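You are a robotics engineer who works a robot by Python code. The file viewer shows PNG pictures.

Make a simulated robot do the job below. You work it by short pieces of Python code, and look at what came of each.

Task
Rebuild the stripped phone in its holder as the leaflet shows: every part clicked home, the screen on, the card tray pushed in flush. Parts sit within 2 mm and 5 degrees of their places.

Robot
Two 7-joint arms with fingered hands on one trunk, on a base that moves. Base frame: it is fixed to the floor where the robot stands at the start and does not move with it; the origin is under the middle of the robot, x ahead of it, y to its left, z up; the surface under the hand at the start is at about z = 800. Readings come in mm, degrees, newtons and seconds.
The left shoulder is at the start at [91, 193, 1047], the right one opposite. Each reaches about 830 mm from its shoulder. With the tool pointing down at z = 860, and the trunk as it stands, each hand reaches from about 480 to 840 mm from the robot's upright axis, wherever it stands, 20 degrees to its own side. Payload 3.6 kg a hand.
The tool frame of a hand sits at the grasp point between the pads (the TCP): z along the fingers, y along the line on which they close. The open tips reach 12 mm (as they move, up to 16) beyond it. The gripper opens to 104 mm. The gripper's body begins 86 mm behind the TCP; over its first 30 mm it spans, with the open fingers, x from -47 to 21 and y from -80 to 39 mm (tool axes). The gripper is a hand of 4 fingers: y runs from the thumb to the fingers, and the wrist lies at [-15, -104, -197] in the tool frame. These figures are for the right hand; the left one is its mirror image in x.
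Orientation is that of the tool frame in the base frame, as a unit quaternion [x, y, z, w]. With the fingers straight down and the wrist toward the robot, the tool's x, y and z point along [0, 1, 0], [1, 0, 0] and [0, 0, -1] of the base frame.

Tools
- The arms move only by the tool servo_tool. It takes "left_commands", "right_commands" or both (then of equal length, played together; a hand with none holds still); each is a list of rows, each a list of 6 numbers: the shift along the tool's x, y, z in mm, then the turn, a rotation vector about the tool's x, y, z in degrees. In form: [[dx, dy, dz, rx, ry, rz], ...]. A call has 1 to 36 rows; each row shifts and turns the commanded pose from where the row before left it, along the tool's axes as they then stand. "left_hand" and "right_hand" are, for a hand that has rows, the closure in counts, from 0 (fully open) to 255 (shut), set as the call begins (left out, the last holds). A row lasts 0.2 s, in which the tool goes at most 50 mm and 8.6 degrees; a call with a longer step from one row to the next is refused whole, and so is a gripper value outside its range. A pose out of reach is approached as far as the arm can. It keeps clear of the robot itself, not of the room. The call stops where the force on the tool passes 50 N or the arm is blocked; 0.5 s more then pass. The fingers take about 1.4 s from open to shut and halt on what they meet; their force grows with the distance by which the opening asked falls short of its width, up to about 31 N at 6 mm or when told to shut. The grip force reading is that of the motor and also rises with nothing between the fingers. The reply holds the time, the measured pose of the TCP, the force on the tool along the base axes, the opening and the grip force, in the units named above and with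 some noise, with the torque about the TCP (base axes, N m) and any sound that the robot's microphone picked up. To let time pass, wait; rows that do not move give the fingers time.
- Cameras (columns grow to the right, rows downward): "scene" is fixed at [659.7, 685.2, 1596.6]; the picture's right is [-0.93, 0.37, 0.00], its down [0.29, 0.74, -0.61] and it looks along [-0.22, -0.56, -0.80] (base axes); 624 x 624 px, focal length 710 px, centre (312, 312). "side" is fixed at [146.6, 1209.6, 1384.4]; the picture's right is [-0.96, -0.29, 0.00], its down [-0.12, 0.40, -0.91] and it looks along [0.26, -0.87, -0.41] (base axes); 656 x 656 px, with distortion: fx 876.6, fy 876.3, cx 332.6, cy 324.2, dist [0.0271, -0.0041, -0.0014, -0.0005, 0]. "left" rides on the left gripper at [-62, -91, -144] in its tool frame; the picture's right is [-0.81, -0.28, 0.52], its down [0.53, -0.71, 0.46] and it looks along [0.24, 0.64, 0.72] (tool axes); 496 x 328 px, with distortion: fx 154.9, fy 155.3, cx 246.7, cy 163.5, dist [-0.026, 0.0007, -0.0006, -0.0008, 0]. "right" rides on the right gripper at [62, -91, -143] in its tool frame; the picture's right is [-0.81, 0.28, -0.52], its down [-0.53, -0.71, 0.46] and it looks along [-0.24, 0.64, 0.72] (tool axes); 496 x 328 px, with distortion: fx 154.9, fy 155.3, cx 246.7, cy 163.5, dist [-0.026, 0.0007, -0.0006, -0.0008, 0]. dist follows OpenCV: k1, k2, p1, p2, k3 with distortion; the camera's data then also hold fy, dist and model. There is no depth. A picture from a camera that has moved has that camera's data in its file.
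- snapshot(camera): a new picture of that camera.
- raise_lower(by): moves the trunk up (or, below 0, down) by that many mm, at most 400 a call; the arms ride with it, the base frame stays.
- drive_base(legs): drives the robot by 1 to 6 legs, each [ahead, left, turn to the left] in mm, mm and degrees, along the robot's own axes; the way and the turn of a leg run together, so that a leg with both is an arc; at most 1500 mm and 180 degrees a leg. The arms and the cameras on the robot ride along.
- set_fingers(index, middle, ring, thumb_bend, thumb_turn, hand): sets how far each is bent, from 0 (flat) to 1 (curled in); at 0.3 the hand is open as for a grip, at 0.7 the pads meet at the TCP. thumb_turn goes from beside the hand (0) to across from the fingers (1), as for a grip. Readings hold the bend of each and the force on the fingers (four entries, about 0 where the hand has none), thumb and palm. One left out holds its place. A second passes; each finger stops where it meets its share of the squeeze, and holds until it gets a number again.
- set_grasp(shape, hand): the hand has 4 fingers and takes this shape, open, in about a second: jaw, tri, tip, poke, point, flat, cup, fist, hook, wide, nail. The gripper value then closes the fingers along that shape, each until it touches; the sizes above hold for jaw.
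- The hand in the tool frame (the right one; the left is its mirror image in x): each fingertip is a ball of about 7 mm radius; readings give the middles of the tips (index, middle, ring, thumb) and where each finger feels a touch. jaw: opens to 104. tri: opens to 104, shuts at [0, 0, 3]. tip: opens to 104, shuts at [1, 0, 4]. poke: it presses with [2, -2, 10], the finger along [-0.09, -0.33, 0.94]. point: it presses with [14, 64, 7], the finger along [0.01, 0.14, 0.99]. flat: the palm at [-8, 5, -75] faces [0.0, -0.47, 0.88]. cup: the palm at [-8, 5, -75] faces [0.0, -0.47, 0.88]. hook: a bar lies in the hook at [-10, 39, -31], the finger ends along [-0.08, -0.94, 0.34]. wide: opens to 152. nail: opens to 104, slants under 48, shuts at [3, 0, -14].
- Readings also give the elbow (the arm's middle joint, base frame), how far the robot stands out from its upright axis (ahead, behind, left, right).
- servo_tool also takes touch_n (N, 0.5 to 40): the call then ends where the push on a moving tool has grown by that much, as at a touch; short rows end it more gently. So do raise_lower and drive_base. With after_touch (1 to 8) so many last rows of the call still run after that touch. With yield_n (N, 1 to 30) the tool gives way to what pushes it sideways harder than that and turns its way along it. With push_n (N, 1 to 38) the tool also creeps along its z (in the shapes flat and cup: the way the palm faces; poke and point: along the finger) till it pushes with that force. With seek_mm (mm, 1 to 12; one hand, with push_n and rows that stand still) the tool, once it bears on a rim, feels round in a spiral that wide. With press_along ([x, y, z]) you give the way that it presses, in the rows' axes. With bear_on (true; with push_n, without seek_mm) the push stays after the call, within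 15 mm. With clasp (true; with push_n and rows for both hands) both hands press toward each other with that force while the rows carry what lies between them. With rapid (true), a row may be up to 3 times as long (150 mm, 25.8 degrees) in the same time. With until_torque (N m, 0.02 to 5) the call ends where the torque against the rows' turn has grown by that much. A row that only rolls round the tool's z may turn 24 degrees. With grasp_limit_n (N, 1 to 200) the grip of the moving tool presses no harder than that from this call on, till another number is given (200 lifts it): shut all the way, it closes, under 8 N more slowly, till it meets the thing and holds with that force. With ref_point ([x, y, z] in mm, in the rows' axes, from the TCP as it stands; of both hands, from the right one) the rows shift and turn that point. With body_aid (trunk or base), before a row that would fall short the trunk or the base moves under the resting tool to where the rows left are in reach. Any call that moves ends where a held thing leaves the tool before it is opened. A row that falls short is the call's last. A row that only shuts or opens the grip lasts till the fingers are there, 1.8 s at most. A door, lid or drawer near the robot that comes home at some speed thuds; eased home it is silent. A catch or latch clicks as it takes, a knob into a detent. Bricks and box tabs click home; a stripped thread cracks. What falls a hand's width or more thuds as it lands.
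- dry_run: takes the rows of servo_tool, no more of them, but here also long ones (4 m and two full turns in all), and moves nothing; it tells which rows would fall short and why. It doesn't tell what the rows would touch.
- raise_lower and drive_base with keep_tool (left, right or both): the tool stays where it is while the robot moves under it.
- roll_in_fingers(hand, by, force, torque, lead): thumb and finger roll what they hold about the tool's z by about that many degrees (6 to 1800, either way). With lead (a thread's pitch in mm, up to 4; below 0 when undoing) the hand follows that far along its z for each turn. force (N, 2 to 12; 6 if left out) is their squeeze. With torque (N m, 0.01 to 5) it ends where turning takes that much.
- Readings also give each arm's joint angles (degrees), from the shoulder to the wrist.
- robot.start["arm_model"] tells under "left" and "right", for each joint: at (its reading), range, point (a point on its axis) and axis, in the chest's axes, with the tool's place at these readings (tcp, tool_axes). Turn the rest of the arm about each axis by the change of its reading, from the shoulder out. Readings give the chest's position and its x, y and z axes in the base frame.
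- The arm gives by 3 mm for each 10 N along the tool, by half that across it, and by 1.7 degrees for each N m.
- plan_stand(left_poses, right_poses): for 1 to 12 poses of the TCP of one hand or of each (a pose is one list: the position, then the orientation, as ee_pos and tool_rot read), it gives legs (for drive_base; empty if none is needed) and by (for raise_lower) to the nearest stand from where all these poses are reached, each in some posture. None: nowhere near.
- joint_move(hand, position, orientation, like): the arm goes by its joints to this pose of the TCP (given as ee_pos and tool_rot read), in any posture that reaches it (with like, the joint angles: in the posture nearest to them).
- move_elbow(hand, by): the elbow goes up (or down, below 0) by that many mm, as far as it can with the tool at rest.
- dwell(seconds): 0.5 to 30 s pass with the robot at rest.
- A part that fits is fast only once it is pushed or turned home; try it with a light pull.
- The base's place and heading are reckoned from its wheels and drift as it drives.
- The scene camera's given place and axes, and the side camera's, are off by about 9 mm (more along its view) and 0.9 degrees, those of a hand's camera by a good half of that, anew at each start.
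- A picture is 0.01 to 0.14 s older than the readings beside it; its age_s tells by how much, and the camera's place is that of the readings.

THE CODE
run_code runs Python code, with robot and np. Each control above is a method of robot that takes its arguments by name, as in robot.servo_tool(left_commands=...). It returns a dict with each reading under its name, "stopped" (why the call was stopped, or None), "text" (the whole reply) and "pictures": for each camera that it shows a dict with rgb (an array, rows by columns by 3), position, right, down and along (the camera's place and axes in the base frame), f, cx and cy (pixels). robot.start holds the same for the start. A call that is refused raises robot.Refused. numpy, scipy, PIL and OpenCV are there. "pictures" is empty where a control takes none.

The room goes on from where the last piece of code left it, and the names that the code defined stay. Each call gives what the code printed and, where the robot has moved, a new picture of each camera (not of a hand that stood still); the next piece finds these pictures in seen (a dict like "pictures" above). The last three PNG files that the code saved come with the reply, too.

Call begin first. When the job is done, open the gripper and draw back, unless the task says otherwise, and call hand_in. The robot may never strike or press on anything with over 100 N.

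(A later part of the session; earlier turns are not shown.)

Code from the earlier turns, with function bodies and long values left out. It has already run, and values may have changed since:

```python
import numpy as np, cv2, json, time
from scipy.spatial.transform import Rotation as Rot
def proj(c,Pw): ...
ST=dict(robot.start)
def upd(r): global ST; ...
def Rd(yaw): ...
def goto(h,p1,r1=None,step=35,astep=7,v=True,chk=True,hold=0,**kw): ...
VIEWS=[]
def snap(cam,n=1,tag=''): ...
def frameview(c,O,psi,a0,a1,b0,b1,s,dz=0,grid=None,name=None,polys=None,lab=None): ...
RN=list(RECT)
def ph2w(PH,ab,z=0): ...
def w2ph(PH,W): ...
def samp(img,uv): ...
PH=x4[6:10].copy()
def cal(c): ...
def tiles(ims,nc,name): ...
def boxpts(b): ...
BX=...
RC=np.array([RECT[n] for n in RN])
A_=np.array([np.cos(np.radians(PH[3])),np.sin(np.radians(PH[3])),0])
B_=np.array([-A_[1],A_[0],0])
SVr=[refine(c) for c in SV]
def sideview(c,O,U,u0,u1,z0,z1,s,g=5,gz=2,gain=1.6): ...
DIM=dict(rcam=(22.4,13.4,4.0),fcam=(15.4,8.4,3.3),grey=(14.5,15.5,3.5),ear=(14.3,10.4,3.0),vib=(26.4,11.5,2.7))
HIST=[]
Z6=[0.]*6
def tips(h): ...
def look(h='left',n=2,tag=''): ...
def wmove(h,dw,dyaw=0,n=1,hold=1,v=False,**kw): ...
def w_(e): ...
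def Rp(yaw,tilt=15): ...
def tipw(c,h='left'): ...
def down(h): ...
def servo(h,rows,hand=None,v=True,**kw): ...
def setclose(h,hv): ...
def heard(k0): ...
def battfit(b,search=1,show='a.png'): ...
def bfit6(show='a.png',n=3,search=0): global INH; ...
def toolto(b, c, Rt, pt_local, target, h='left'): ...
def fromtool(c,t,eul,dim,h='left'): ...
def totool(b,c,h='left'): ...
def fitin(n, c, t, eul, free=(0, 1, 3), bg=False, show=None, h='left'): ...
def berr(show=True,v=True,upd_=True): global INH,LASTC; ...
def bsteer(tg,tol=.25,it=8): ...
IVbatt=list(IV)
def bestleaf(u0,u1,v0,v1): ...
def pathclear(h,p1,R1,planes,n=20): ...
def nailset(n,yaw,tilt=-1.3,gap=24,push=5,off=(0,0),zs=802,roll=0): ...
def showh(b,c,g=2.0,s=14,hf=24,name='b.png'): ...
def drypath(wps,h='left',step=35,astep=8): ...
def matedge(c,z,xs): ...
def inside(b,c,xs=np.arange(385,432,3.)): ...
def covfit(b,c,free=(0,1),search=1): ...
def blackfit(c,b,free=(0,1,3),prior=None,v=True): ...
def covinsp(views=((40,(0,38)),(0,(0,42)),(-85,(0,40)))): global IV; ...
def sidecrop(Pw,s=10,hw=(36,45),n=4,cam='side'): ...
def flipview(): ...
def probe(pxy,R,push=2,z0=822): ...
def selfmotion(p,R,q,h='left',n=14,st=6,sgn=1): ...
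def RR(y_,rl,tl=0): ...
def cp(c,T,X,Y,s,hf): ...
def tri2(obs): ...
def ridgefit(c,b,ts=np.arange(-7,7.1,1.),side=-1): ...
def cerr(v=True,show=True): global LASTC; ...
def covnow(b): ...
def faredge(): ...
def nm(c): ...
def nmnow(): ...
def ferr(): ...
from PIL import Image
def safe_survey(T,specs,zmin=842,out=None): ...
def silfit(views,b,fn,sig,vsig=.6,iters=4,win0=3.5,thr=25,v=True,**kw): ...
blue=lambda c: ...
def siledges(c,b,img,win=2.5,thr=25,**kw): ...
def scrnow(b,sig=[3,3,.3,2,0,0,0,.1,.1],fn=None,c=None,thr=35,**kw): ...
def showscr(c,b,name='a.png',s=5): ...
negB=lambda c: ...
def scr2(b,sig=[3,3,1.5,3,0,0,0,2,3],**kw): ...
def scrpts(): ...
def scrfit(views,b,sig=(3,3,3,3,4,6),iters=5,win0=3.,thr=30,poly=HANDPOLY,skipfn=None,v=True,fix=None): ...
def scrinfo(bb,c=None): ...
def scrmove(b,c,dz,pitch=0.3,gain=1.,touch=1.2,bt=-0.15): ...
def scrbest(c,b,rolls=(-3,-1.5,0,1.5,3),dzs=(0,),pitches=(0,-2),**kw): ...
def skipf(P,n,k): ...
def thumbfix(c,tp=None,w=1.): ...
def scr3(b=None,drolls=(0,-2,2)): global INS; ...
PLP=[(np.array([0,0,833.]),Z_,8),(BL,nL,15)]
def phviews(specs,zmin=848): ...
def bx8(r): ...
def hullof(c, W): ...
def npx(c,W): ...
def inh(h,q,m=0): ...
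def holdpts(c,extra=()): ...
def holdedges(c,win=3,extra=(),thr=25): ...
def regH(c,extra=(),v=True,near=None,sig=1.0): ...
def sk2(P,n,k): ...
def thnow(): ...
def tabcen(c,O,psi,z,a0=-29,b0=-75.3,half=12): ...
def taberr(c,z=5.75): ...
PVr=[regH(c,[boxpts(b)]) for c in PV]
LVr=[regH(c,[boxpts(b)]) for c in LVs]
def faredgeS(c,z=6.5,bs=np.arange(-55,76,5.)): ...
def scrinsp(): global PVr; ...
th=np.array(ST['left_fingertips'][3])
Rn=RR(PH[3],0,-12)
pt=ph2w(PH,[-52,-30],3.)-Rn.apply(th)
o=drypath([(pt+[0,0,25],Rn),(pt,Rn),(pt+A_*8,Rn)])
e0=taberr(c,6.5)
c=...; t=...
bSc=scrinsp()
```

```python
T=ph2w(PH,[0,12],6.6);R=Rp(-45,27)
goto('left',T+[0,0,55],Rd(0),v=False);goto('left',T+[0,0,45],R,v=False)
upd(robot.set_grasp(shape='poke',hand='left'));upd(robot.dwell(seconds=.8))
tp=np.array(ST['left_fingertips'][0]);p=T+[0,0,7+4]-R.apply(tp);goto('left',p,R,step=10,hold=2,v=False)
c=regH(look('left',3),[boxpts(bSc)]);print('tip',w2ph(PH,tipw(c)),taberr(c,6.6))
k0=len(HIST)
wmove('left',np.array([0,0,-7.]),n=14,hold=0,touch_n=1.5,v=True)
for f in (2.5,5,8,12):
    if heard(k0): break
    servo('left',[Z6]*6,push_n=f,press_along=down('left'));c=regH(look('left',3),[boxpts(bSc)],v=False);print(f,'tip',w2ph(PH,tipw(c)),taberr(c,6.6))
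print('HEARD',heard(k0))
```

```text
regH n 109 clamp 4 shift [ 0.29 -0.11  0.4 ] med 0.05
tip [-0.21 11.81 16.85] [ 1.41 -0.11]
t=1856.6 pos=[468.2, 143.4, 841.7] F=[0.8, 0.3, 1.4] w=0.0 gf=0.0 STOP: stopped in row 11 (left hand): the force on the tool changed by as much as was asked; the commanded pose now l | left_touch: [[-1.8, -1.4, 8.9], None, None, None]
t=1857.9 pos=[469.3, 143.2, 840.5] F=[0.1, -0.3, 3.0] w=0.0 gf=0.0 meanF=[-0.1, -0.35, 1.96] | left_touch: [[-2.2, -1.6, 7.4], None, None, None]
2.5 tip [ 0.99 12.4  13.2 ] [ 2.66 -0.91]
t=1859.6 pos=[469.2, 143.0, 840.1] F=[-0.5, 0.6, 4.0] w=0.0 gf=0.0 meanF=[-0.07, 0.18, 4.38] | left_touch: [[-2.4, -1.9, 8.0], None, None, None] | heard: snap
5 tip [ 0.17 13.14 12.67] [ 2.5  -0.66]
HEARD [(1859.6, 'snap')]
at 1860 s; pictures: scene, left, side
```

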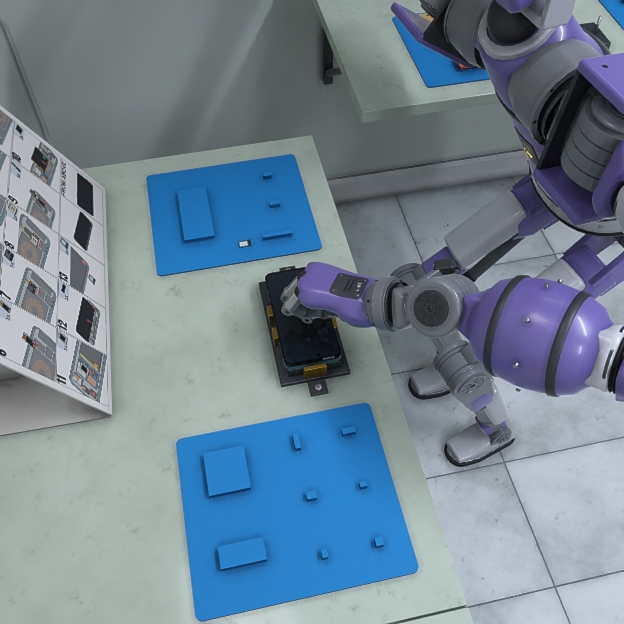

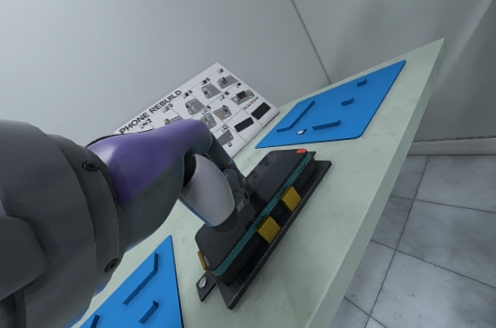

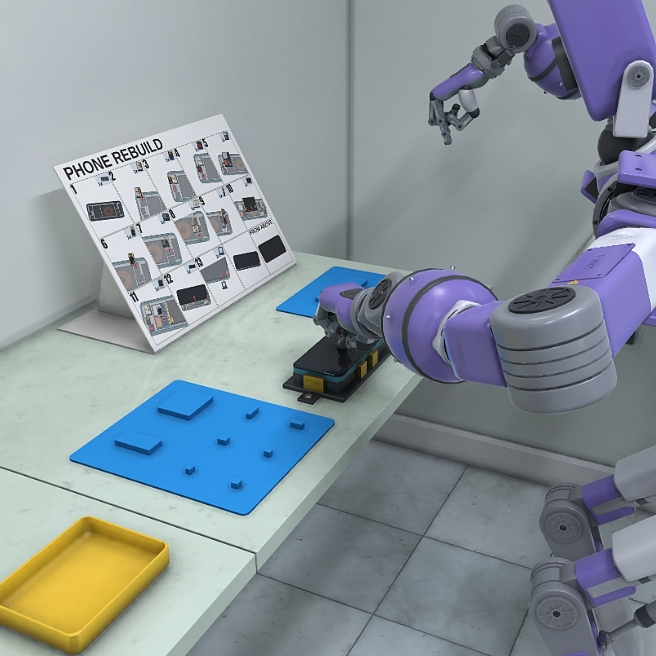

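```python
wmove('left',np.array([0,0,6.]),n=2,hold=0);wmove('left',np.array([0,0,38.]),n=2,hold=0)
goto('left',ph2w(PH,[20,20],62),Rd(-45),v=False)
bSc=scrinsp()
```

```text
t=1860.5 pos=[469.2, 143.4, 843.9] F=[0.3, -0.6, 0.1] w=0.0 gf=0.0 | heard: pop
regH n 93 clamp 26 shift [-0.3  -1.36  0.55] med 0.15
regH n 45 clamp 12 shift [ 0.38 -0.68 -0.06] med 0.05
regH n 107 clamp 26 shift [ 1.09 -0.31  0.45] med 0.16
regH n 102 clamp 26 shift [ 1.45 -0.39  0.49] med 0.23
regH n 45 clamp 45 shift [ 1.49 -0.46  0.76] med 0.1
regH n 49 clamp 46 shift [-0.4  -0.28  0.65] med 0.15
scrfit n 842 med px 0.21 out 156
centre [ 0.89 11.97  4.81] ypr 0.29 [ 0.05 -0.45]  
  corners NR,FR,NL,FL [[1.3, -0.2, 1.5], [1.3, 0.2, 1.4], [0.5, -0.2, 0.2], [0.5, 0.2, 0.1]]
at 1873 s; pictures: scene, left, side, a.png
```

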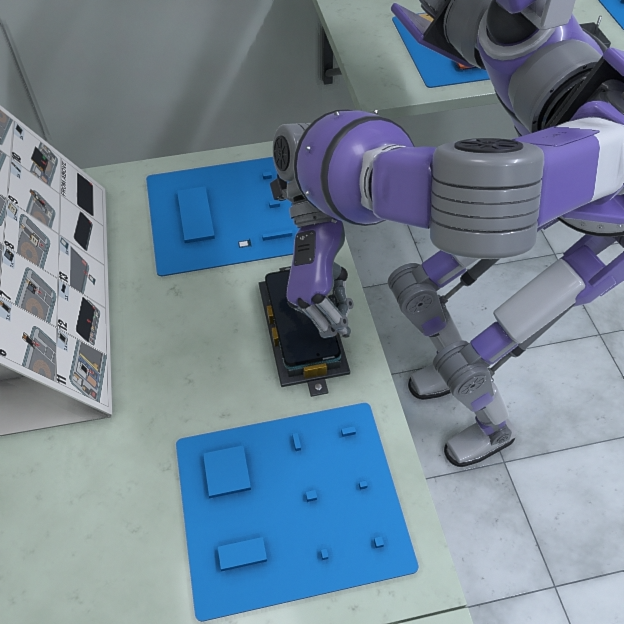

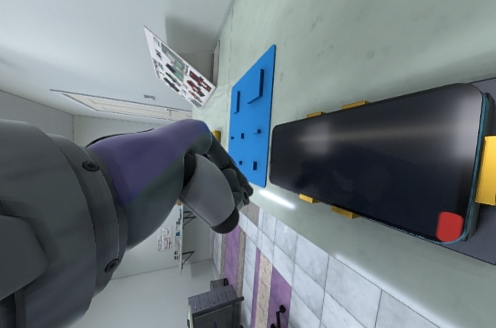

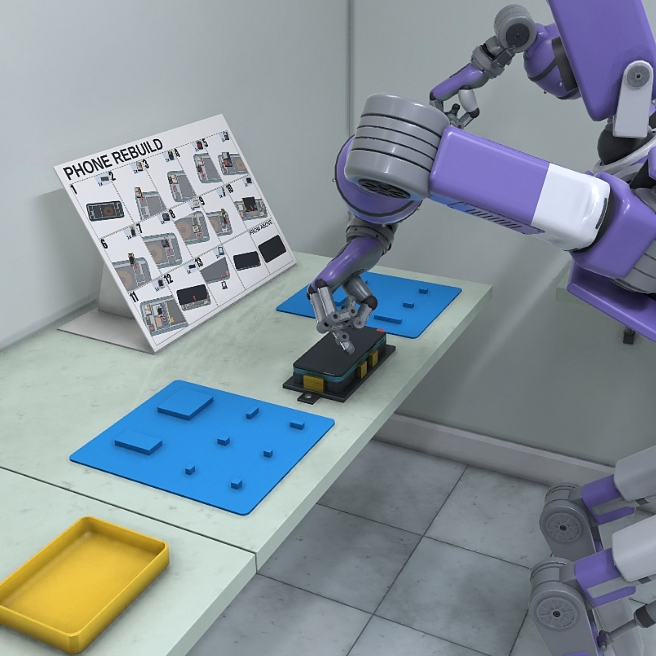

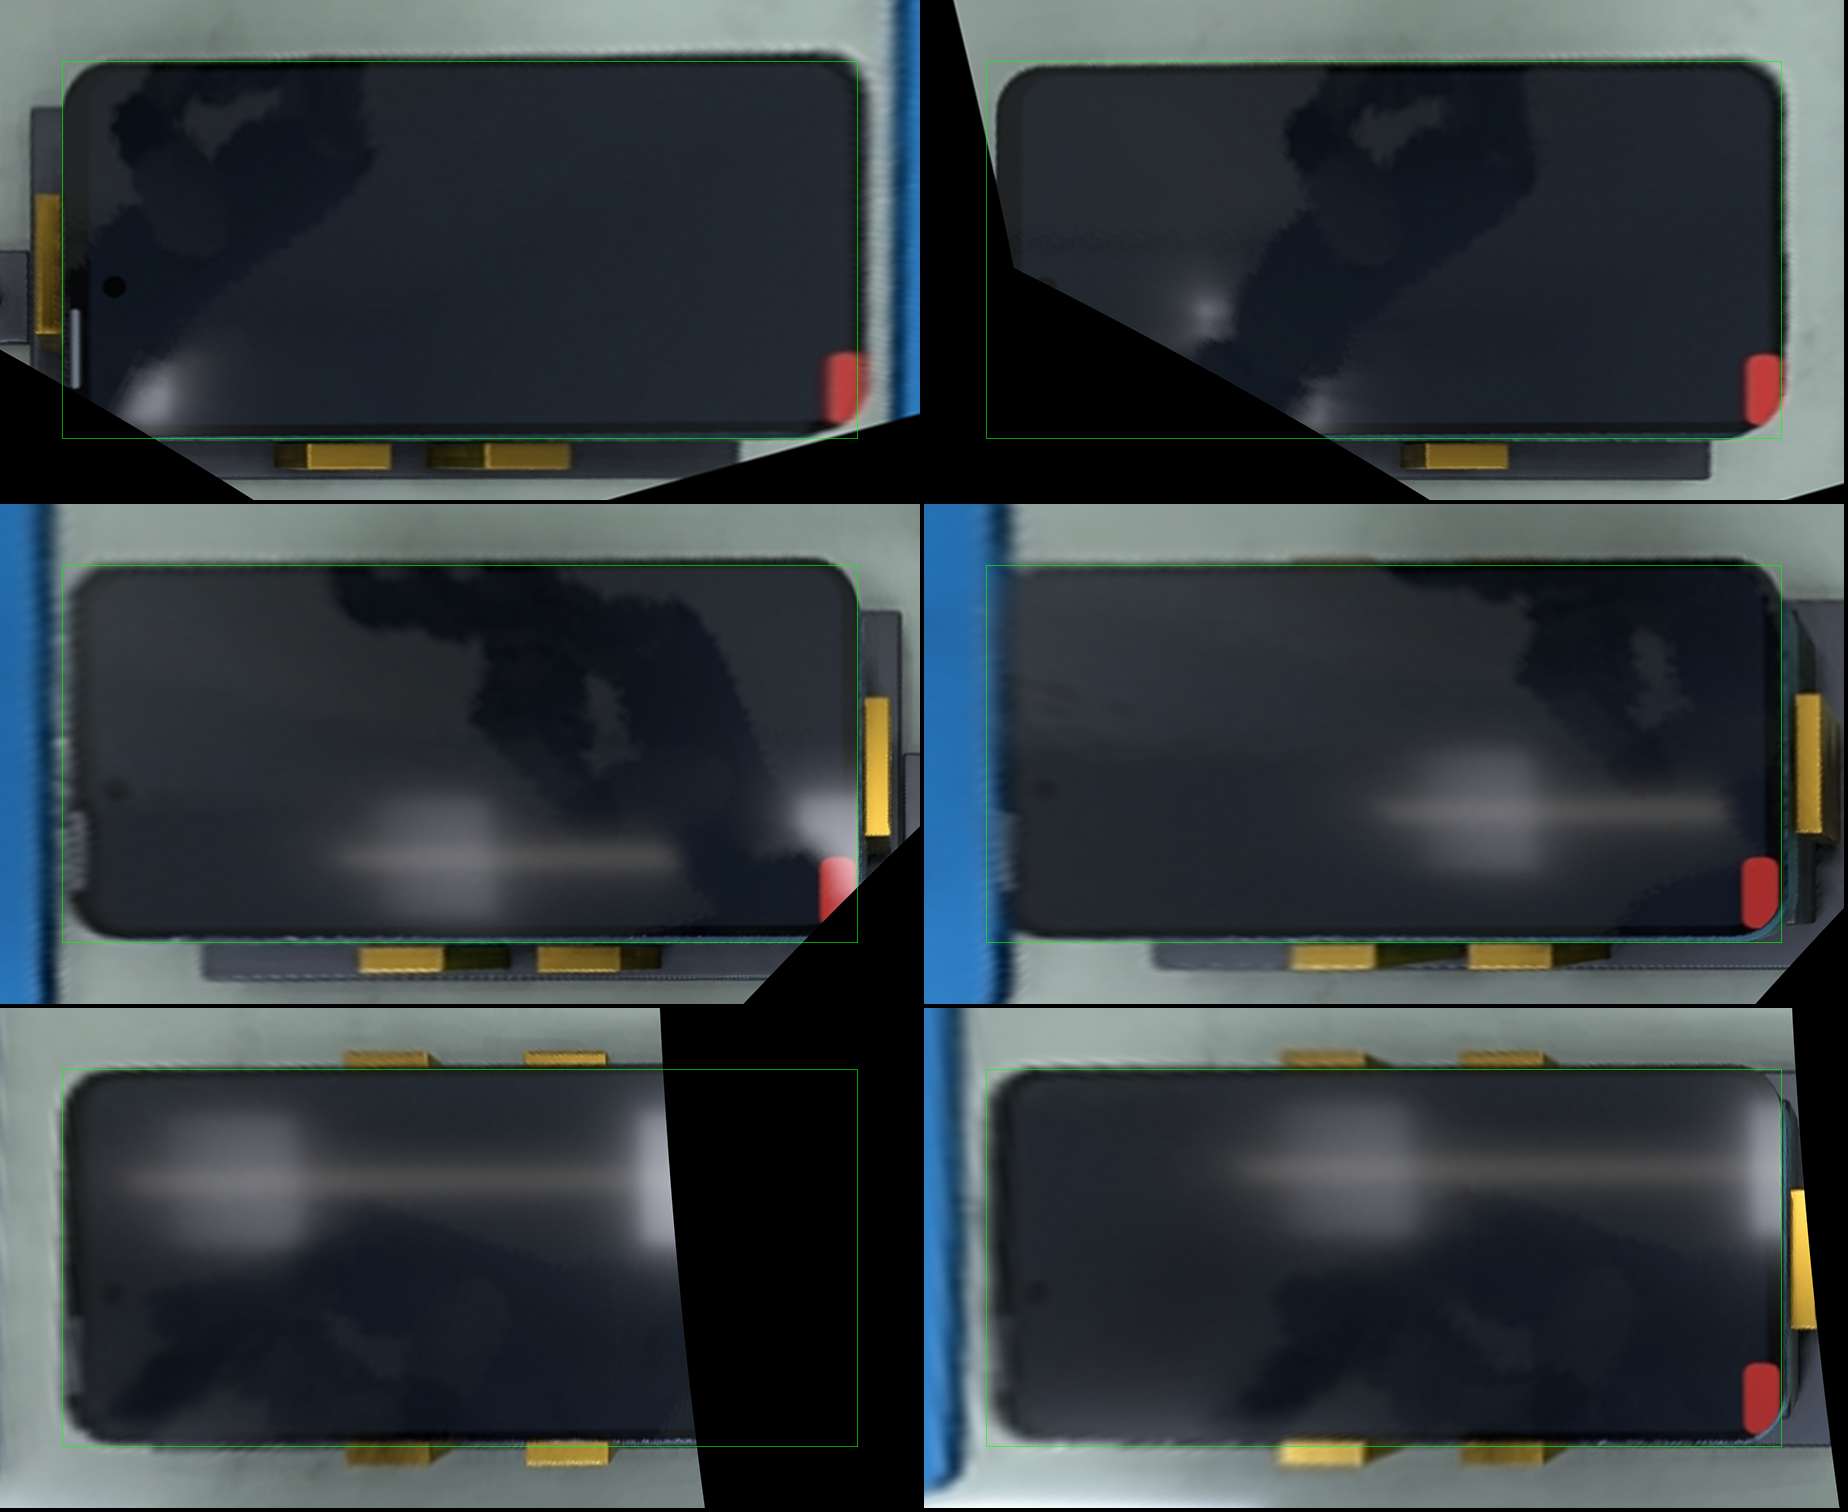

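```python
for h_,rows,hand,kw,r in HIST:
    if 'heard' in r and r['time']>1000: print(round(r['time'],1),len(rows),kw.keys(),repr(r['heard']),[l for l in r['text'].split('\n') if 'heard' in l or 'sound' in l])
goto('left',ph2w(PH,[60,0],75),Rd(-25)*Rot.from_euler('y',45,degrees=True),v=False)
def lowviews():
    LVs=[]
    for v_,db in ((SVr[1],-25),(SVr[1],40),(SVr[1],105)):
        p=v_['tp']+B_*db;cl=pathclear('left',p,v_['tr'],PLP,n=10)[0]
        if cl[:,0].min()<8 or cl[:,2].max()>1: print('skip',cl.min(0));continue
        goto('left',p,v_['tr'],hold=2,v=False);LVs.append(look('left',4))
    LVr=[regH(c,[boxpts(bSc)]) for c in LVs];return LVr
LVr2=lowviews();O=ph2w(PH,[-38,0],0)
tiles([sideview(c,O,B_,-75,100,-8,12,10,g=10,gain=1.5) for c in LVr2+LVr[:2]],1,'a.png')
```

```text
1075.9 10 dict_keys(['touch_n']) 'snap' ['heard: snap']
1615.4 10 dict_keys(['touch_n']) 'snap' ['heard: snap']
1859.6 6 dict_keys(['push_n', 'press_along']) 'snap' ['heard: snap']
1860.5 2 dict_keys([]) 'pop' ['heard: pop']
regH n 72 clamp 20 shift [ 0.32 -1.61  0.34] med 0.15
regH n 30 clamp 4 shift [-0.48 -0.97  0.38] med 0.07
regH n 53 clamp 3 shift [-1.04 -0.78  0.47] med 0.11
at 1879 s; pictures: scene, left, side, a.png
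```

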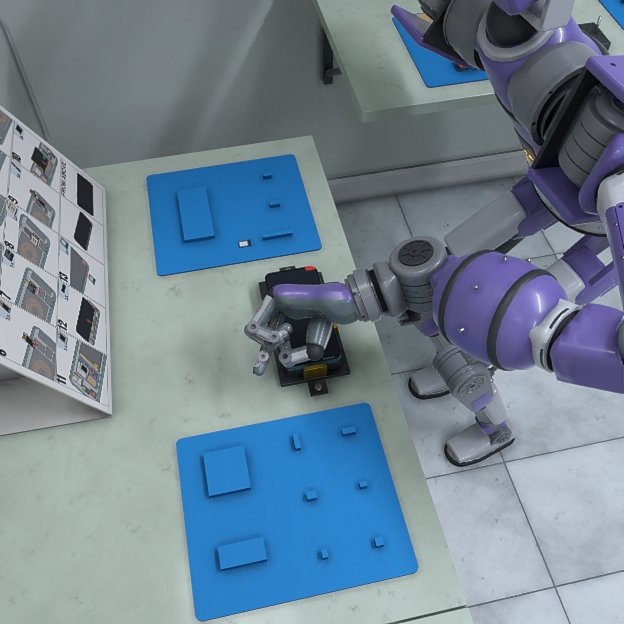

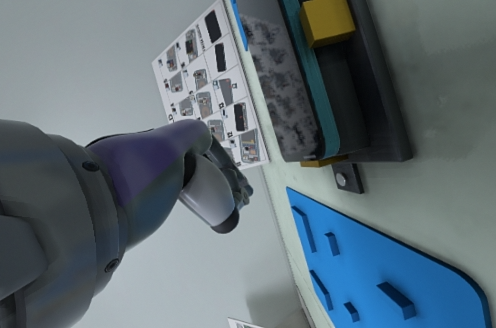

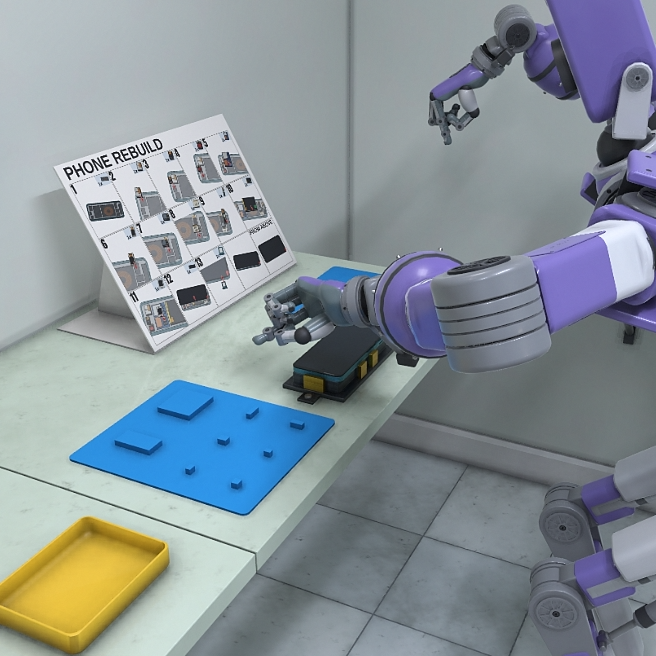

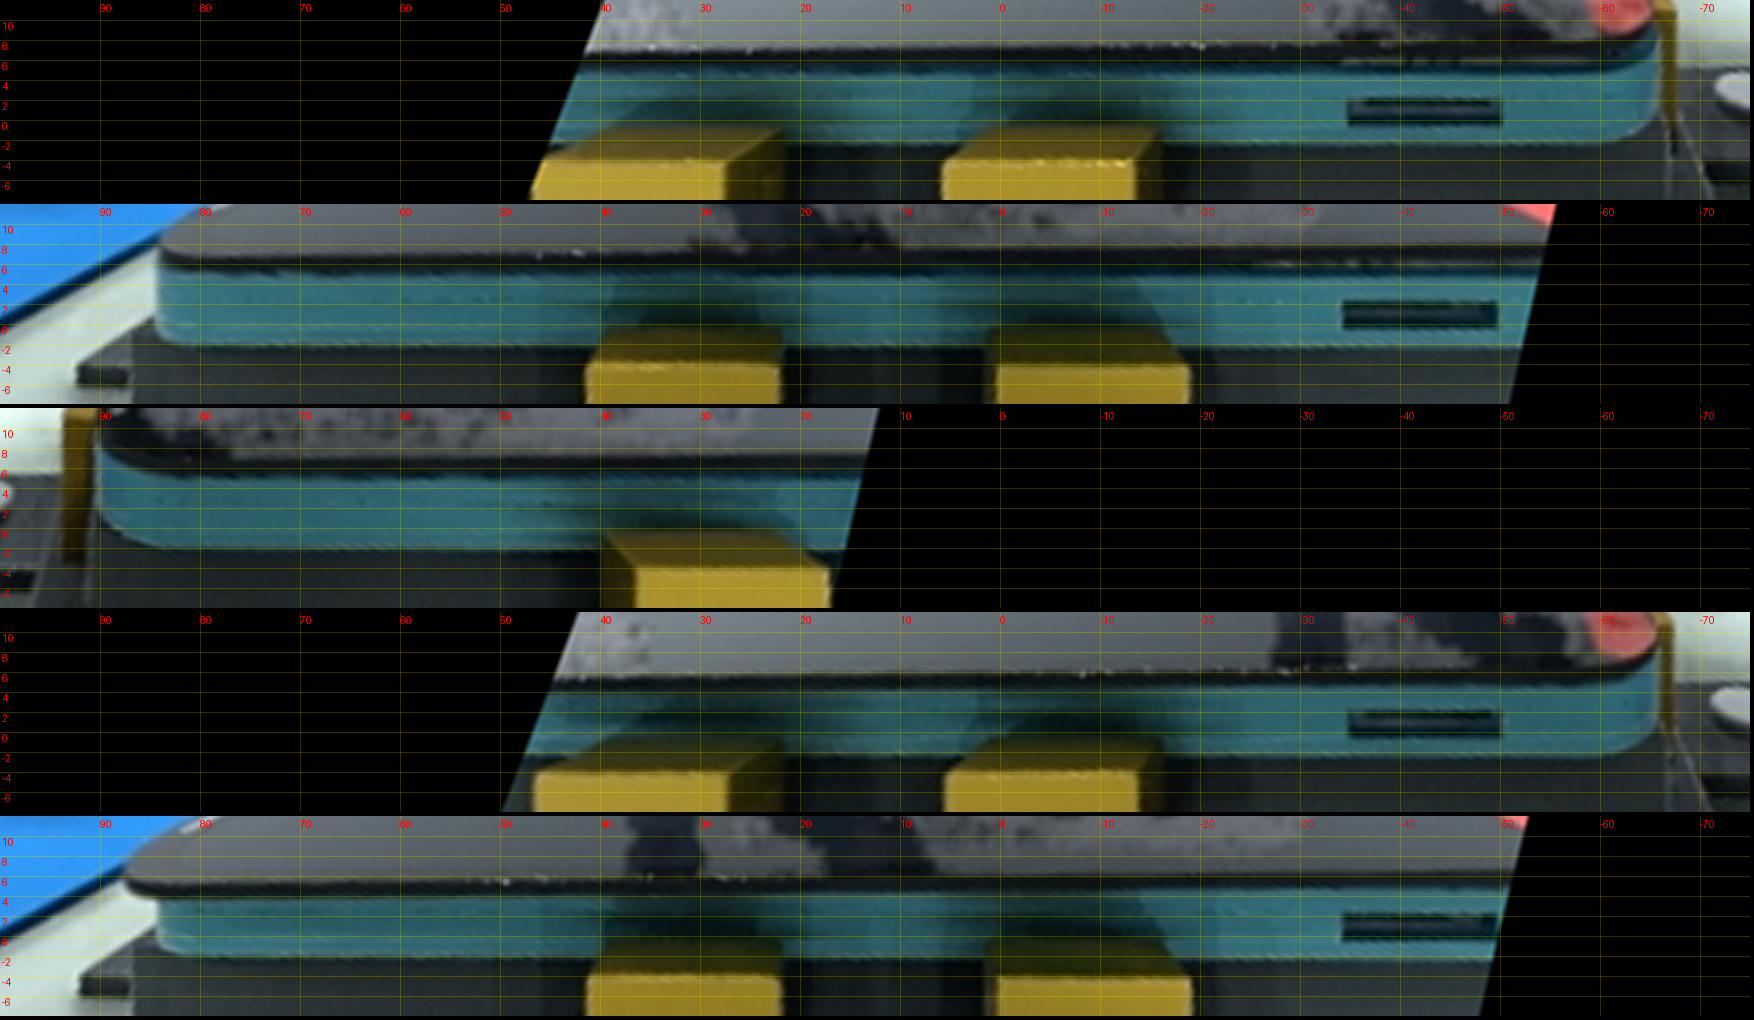

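```python
T=ph2w(PH,[0,-50],6.8);R=Rp(-45,27)
wmove('left',np.array([0,0,15.]),n=1,hold=0)
goto('left',T+[0,0,55],R,v=False)
tp=np.array(ST['left_fingertips'][0]);p=T+[0,0,7+3]-R.apply(tp);goto('left',p,R,step=10,hold=2,v=False)
def pst():
    c=regH(look('left',4),[boxpts(bSc)],v=False);print('  tip',w2ph(PH,tipw(c)),'tab',taberr(c,6.8),'F',w2ph(PH,PH[:3]+np.array(ST['left_mean force'])),ST['left_finger forces'][0]);return c
c=pst();k0=len(HIST)
wmove('left',np.array([0,0,-6.]),n=14,hold=0,touch_n=1.0,v=True);c=pst()
servo('left',[Z6]*3,push_n=1.2,press_along=down('left'));c=pst();showscr(c,bSc)
```

```text
  tip [ -0.45 -49.16  18.15] tab [ 2.34 -0.58] F [-0.08 -0.21  0.11] 0.1
t=1886.2 pos=[459.3, 84.7, 842.6] F=[0.1, 1.2, 0.7] w=0.0 gf=0.0 STOP: stopped in row 10 (left hand): the force on the tool changed by as much as was asked; the commanded pose now l | left_touch: [[-2.1, -2.4, 9.3], None, None, None]
  tip [  0.82 -48.1   13.97] tab [ 2.24 -0.6 ] F [-0.08 -0.21  0.11] 0.8
t=1887.0 pos=[459.3, 84.8, 842.6] F=[0.3, 0.1, 0.3] w=0.0 gf=0.1 meanF=[0.19, 0.01, 0.76] | left_touch: [[-2.4, -2.7, 9.3], None, None, None]
  tip [  0.87 -47.92  13.94] tab [ 2.27 -0.5 ] F [0.19 0.04 0.76] 0.9
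at 1887 s; pictures: scene, left, side, a.png
```

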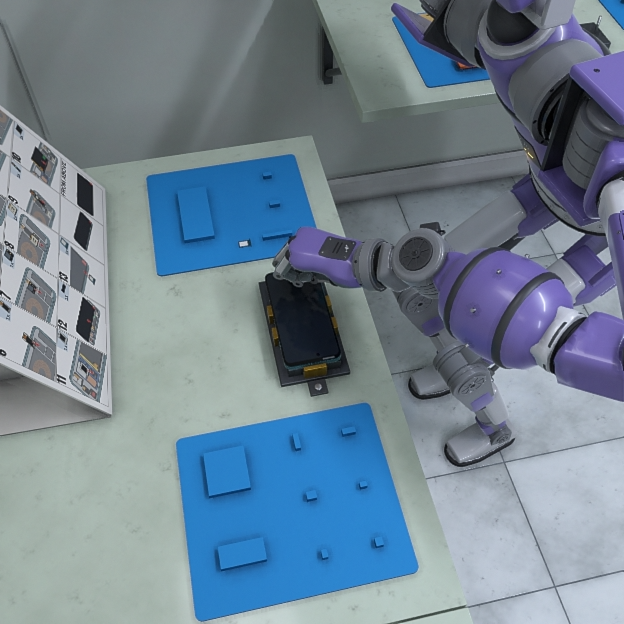

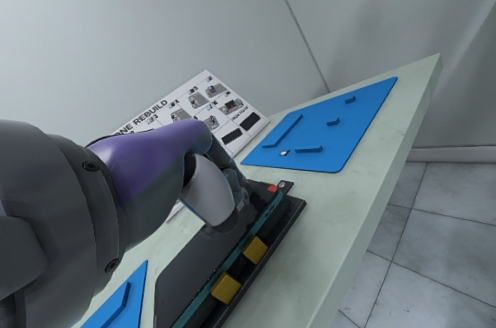

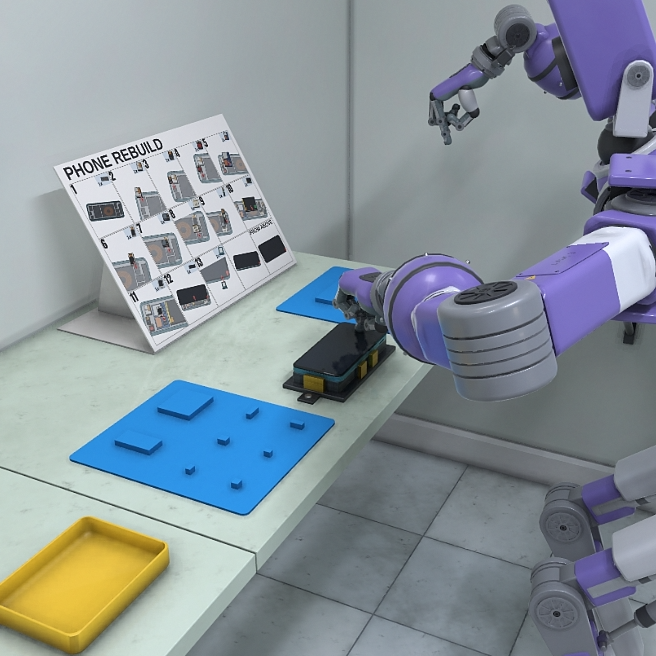

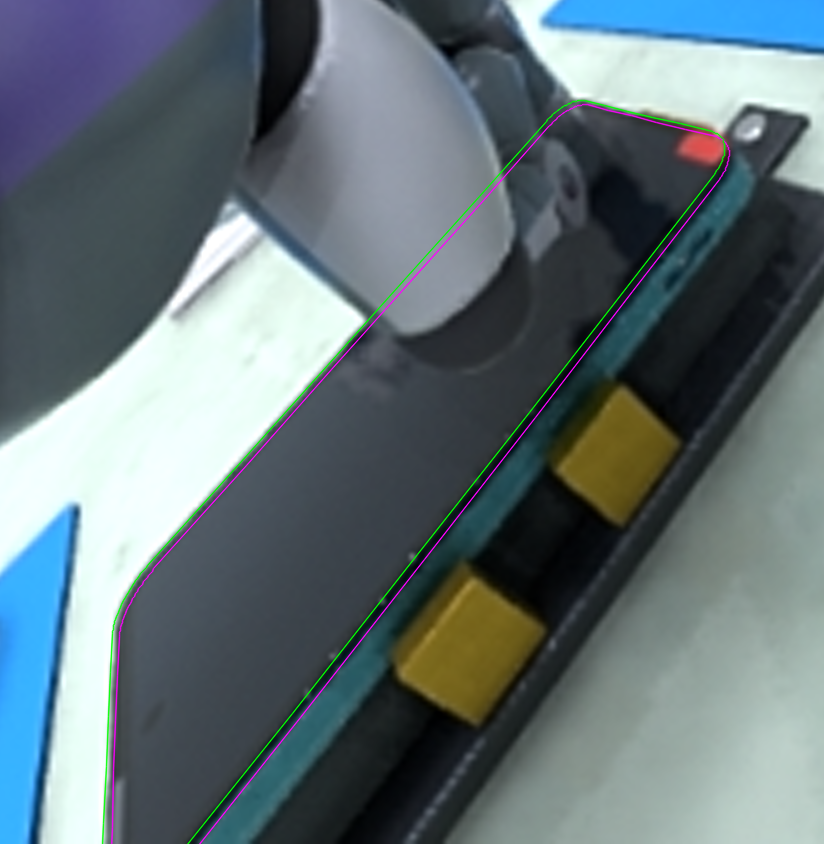

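```python
for i in range(3):
    r=wmove('left',w_([-0.7,0]),n=2,hold=3,push_n=1.6,press_along=down('left'));c=pst()
    if taberr(c,6.8)[0]<1.4: break
print(heard(k0))
```

```text
tip [  0.59 -47.96  13.  ] tab [0.62 0.19] F [-0.1  -0.07  1.46] 1.7
[]
at 1888 s; pictures: scene, side
```

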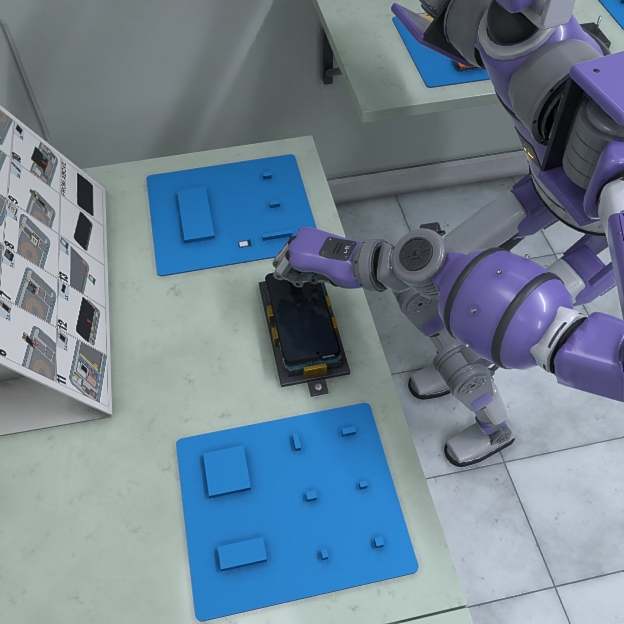

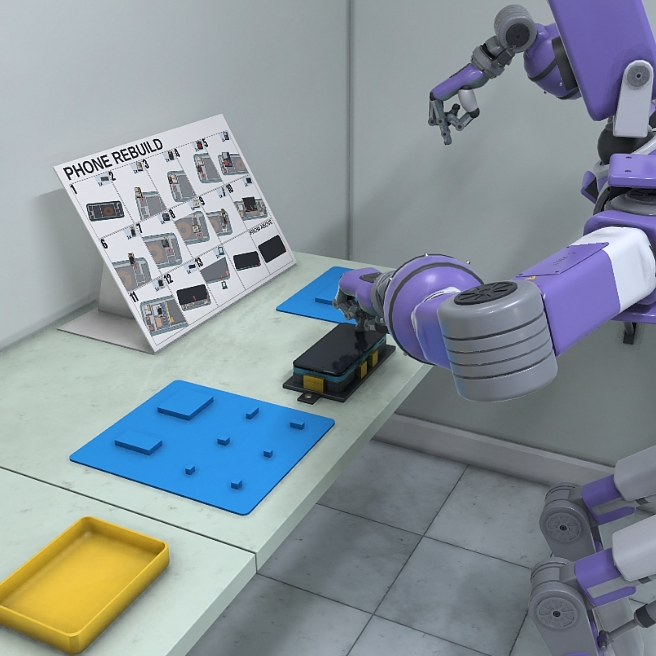

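```python
for f in (3,5,8):
    r=servo('left',[Z6]*6,push_n=f,press_along=down('left'));c=pst()
print(heard(k0))
```

```text
t=1890.1 pos=[457.9, 84.4, 840.9] F=[-0.4, 0.7, 5.7] w=0.0 gf=0.1 meanF=[0.25, 0.07, 2.86] | left_touch: [[-4.4, 2.5, 10.1], None, None, None]
  tip [  0.22 -47.97  13.08] tab [0.15 0.25] F [0.24 0.11 2.86] 5.4
t=1891.4 pos=[457.6, 84.7, 840.7] F=[0.1, 0.7, 4.0] w=0.0 gf=0.0 meanF=[0.55, -0.14, 4.18] | left_touch: [[-2.7, 0.0, 8.4], None, None, None]
  tip [  0.36 -47.96  12.63] tab [0.4  0.09] F [ 0.57 -0.05  4.18] 4.8
t=1893.0 pos=[457.1, 85.0, 840.5] F=[-0.9, 1.5, 9.8] w=0.0 gf=0.0 meanF=[-0.9, 0.97, 7.59] | left_touch: [[-4.5, 2.7, 9.8], None, None, None]
  tip [  0.71 -47.95  12.58] tab [ 0.6  -0.05] F [-1.04  0.82  7.59] 9.2
[]
at 1893 s; pictures: scene, side
```

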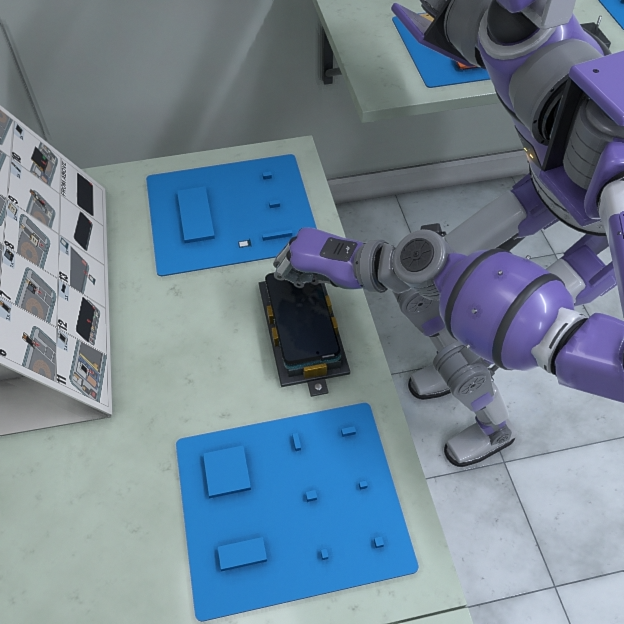

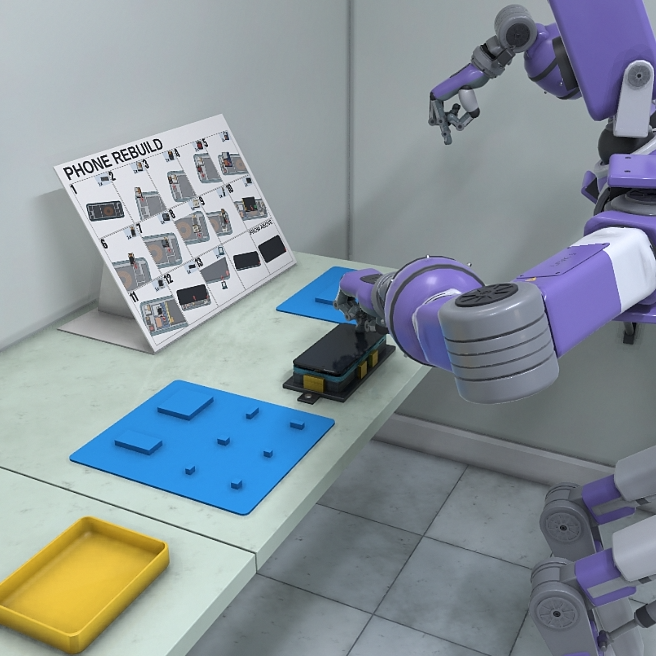

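```python
cP=c;O=ph2w(PH,[-38,0],0)
s1=snap('side',3)
Image.fromarray(cv2.resize(s1['rgb'][320:410,275:405],None,fx=9,fy=9,interpolation=cv2.INTER_CUBIC)).save('b.png')
prev=[v for v in VIEWS if v['cam']=='left'][-6:]
tiles([sideview(cal(v) if v is not prev[-1] else cP,O,B_,-75,100,-8,14,10,g=10,gain=1.5) for v in (prev[0],prev[2],prev[-1])],1,'a.png')
showscr(cP,bSc,'c.png',s=4)
```

```text
at 1893 s; pictures: b.png, a.png, c.png
```

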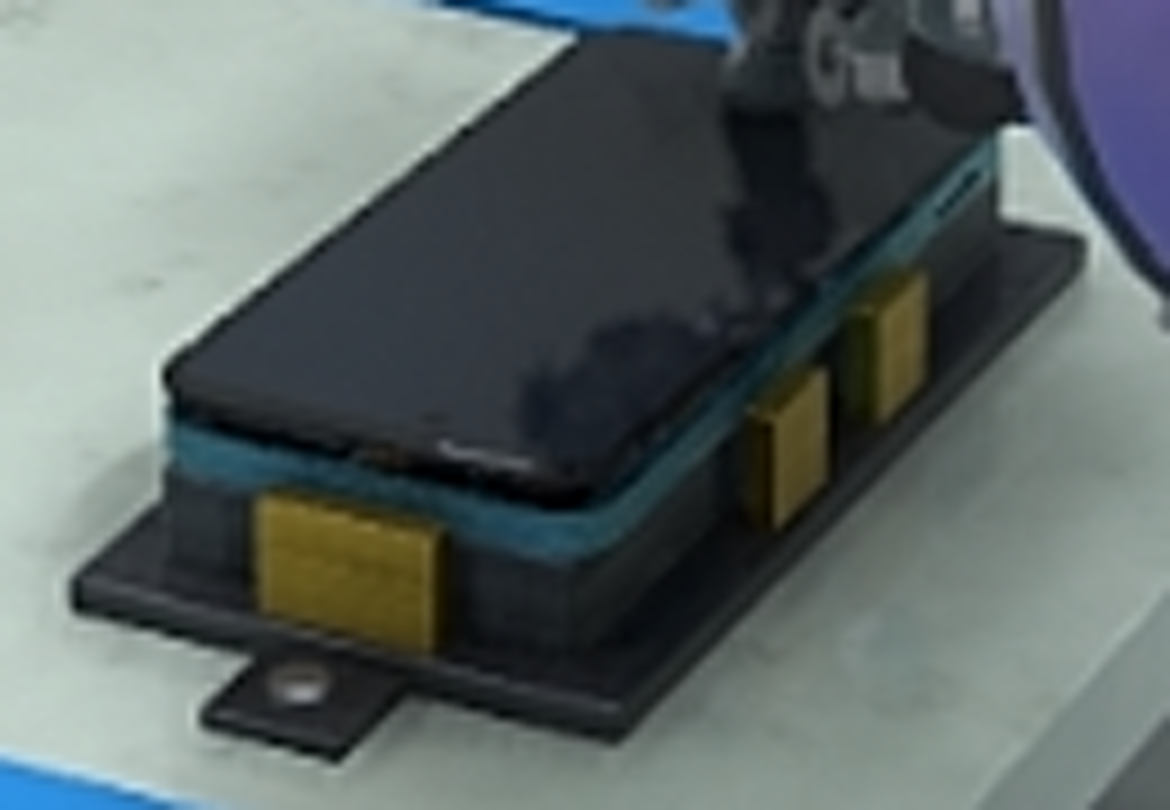

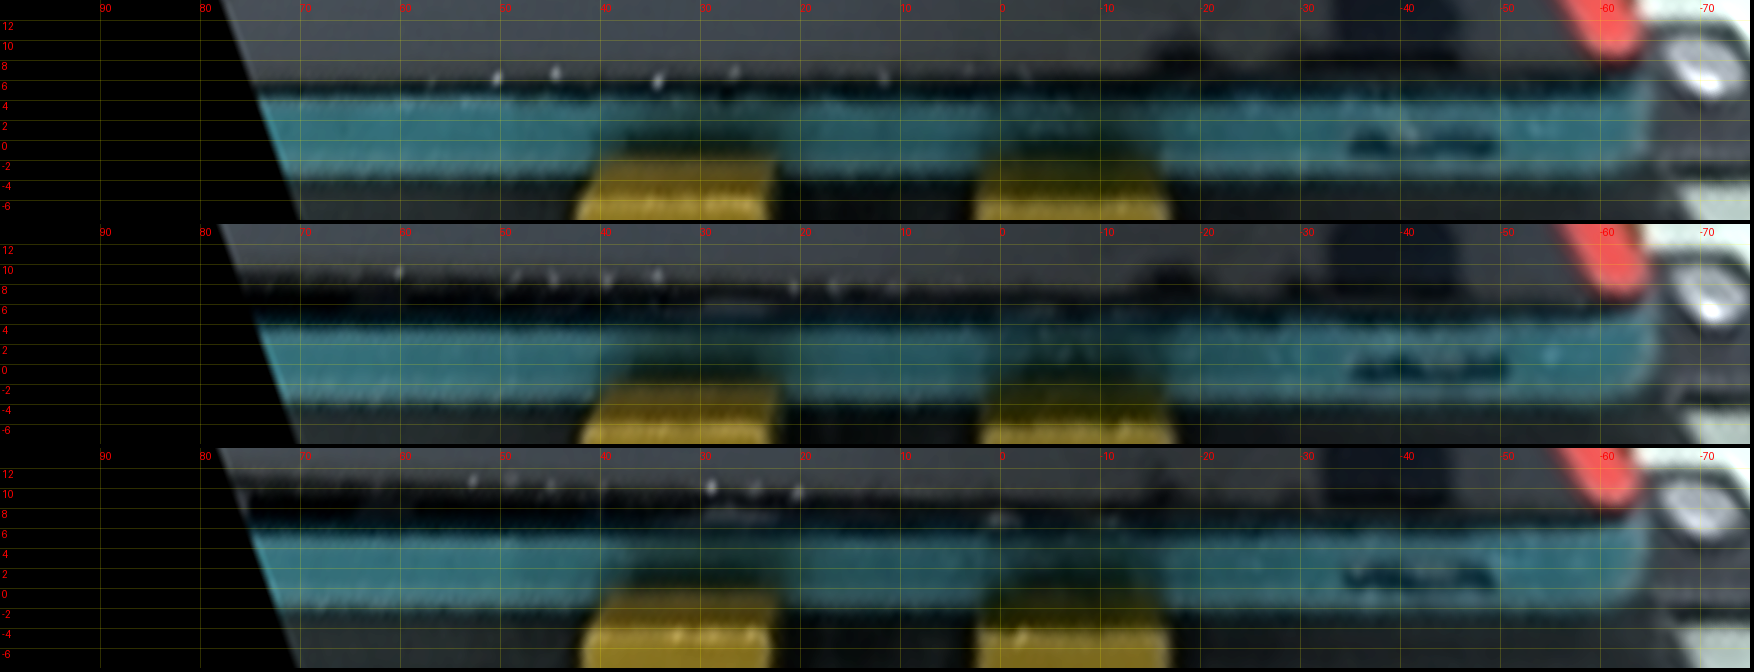

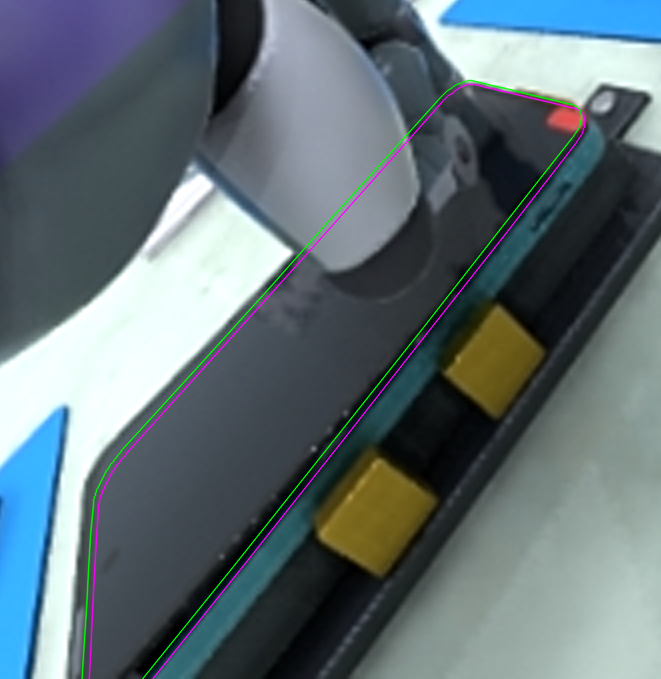

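```python
wmove('left',np.array([0,0,5.]),n=10,hold=1,v=True);c=pst();wmove('left',np.array([0,0,30.]),n=2,hold=0)
print(heard(k0));print(BX.get('batt'),DIM.get('batt'),RN,RC)
for k in list(globals()):
    v=globals()[k]
    if isinstance(v,np.ndarray) and v.shape==(9,) and abs(v[4]-62)<12 and abs(v[5]-62)<12: print(k,v,w2ph(PH,v[:3]))
print([w2ph(PH,c['position']).round() for c in IVbatt])
for h_,rows,hand,kw,r in HIST:
    if 1060<r.get('time',0)<1085: print(round(r['time'],1),len(rows),np.array(rows).sum(0).round(1),hand,{k:v for k,v in kw.items() if k!='press_along'},w2ph(PH,np.array(r['left_ee_pos'])),r['left_finger forces'][0],r['left_wrist_force'],r.get('heard'))
```

```text
t=1895.3 pos=[458.0, 83.6, 842.6] F=[0.6, 0.3, 1.1] w=0.0 gf=0.0 | left_touch: [[-2.4, -2.7, 7.9], None, None, None]
  tip [ -0.31 -47.39  13.49] tab [0.33 0.51] F [-1.04  0.82  7.59] 1.3
[]
[631.89 309.31 809.98  -9.03  55.5   61.4    4.2    0.     0.  ] (np.float64(55.5), np.float64(61.4), np.float64(4.2)) ['rcam', 'fcam', 'ear', 'main', 'batt', 'vib', 'grey', 'sim', 'usb'] [[  7.8   31.2   68.63  82.99]
 [-12.19   4.2   76.66  86.1 ]
 [-30.15 -14.76  71.65  83.04]
 [-29.15  29.17  33.64  66.05]
 [-28.17  28.17 -31.12  31.12]
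 [  4.73  32.2  -46.2  -33.76]
 [-13.17   2.23 -50.06 -33.69]
 [-35.   -16.25 -50.16 -33.62]
 [-26.17  26.15 -63.98 -52.64]]
bt [467.33 128.22 824.67  -9.01  55.5   61.4    4.2    0.     0.  ] [-0. -0. -1.]
bb_ [631.71 309.57 809.57  -8.94  53.64  61.09   5.22   0.     0.  ] [133.94 204.86 -16.11]
pk [467.33 128.22 825.67  -9.01  56.3   62.2    0.01   0.     0.  ] [0. 0. 0.]
bB [467.31 127.38 824.74  -9.61  55.5   61.4    4.2   -0.35  -0.27] [ 0.11 -0.83 -0.93]
[array([-45.,  29., 110.]), array([-34., -44., 110.]), array([ -3., -53., 116.])]
1061.0 6 [  3.3   0.4 -14.5  -1.7 -22.5  29.8] None {} [ 1.47  0.11 77.83] 0.0 [0.2, -0.3, -0.4] None
1064.5 8 [85.6 61.1 60.2 -3.2 37.8  9.5] None {} [-44.82 108.1   42.13] 0.0 [-0.1, 0.5, 0.6] None
1066.3 8 [-29.   69.6 -28.4 -25.8   4.   30.6] None {} [ 37.11 110.56  46.13] 0.1 [0.5, 0.2, -0.5] None
1069.4 15 [-53.9 123.9 -47.9 -56.   -1.9  63.8] None {} [115.84 -25.79  47.13] 0.0 [0.0, 0.2, -0.1] None
1071.4 8 [-69.8 -73.5 -59.  -10.8 -28.2 -45.8] None {} [-0.63 -0.72 48.63] 0.1 [-0.5, -0.6, 0.6] None
1073.0 7 [  1.5 -12.7  22.    0.    0.    0. ] None {} [-0.76  1.38 22.93] 0.0 [0.2, -0.7, -0.9] None
1073.8 3 [ 0.6 -2.2  6.1  0.   0.   0. ] None {} [-0.31  1.76 16.33] 0.0 [-0.5, -0.9, 0.4] None
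1075.9 10 [-0.  -2.7  5.4  0.   0.   0. ] None {'touch_n': 1.5} [ 0.4   1.77 14.63] 1.0 [0.3, 0.0, 1.9] snap
1076.8 2 [ 0.   2.7 -5.4  0.   0.   0. ] None {} [-0.06  0.78 20.43] 0.0 [0.0, 0.2, 0.4] None
1077.6 2 [  0.1  14.4 -28.6   0.    0.    0. ] None {} [ 1.33  1.   52.73] 0.0 [0.9, 0.0, 0.8] None
1079.8 10 [60.8 77.4 61.  10.9 28.4 46. ] None {} [114.23 -25.84  42.93] 0.1 [-0.1, -0.9, -0.3] None
1082.8 15 [  45.3 -131.    36.6   56.     1.5  -63.9] None {} [ 36.49 111.27  47.73] 0.0 [-0.2, -0.7, -0.1] None
1084.6 8 [ 22.8 -73.4  23.3  25.7  -3.6 -30.8] None {} [-45.83 109.35  45.53] 0.1 [0.7, -0.3, -0.1] None
at 1896 s; pictures: scene, left, side
```

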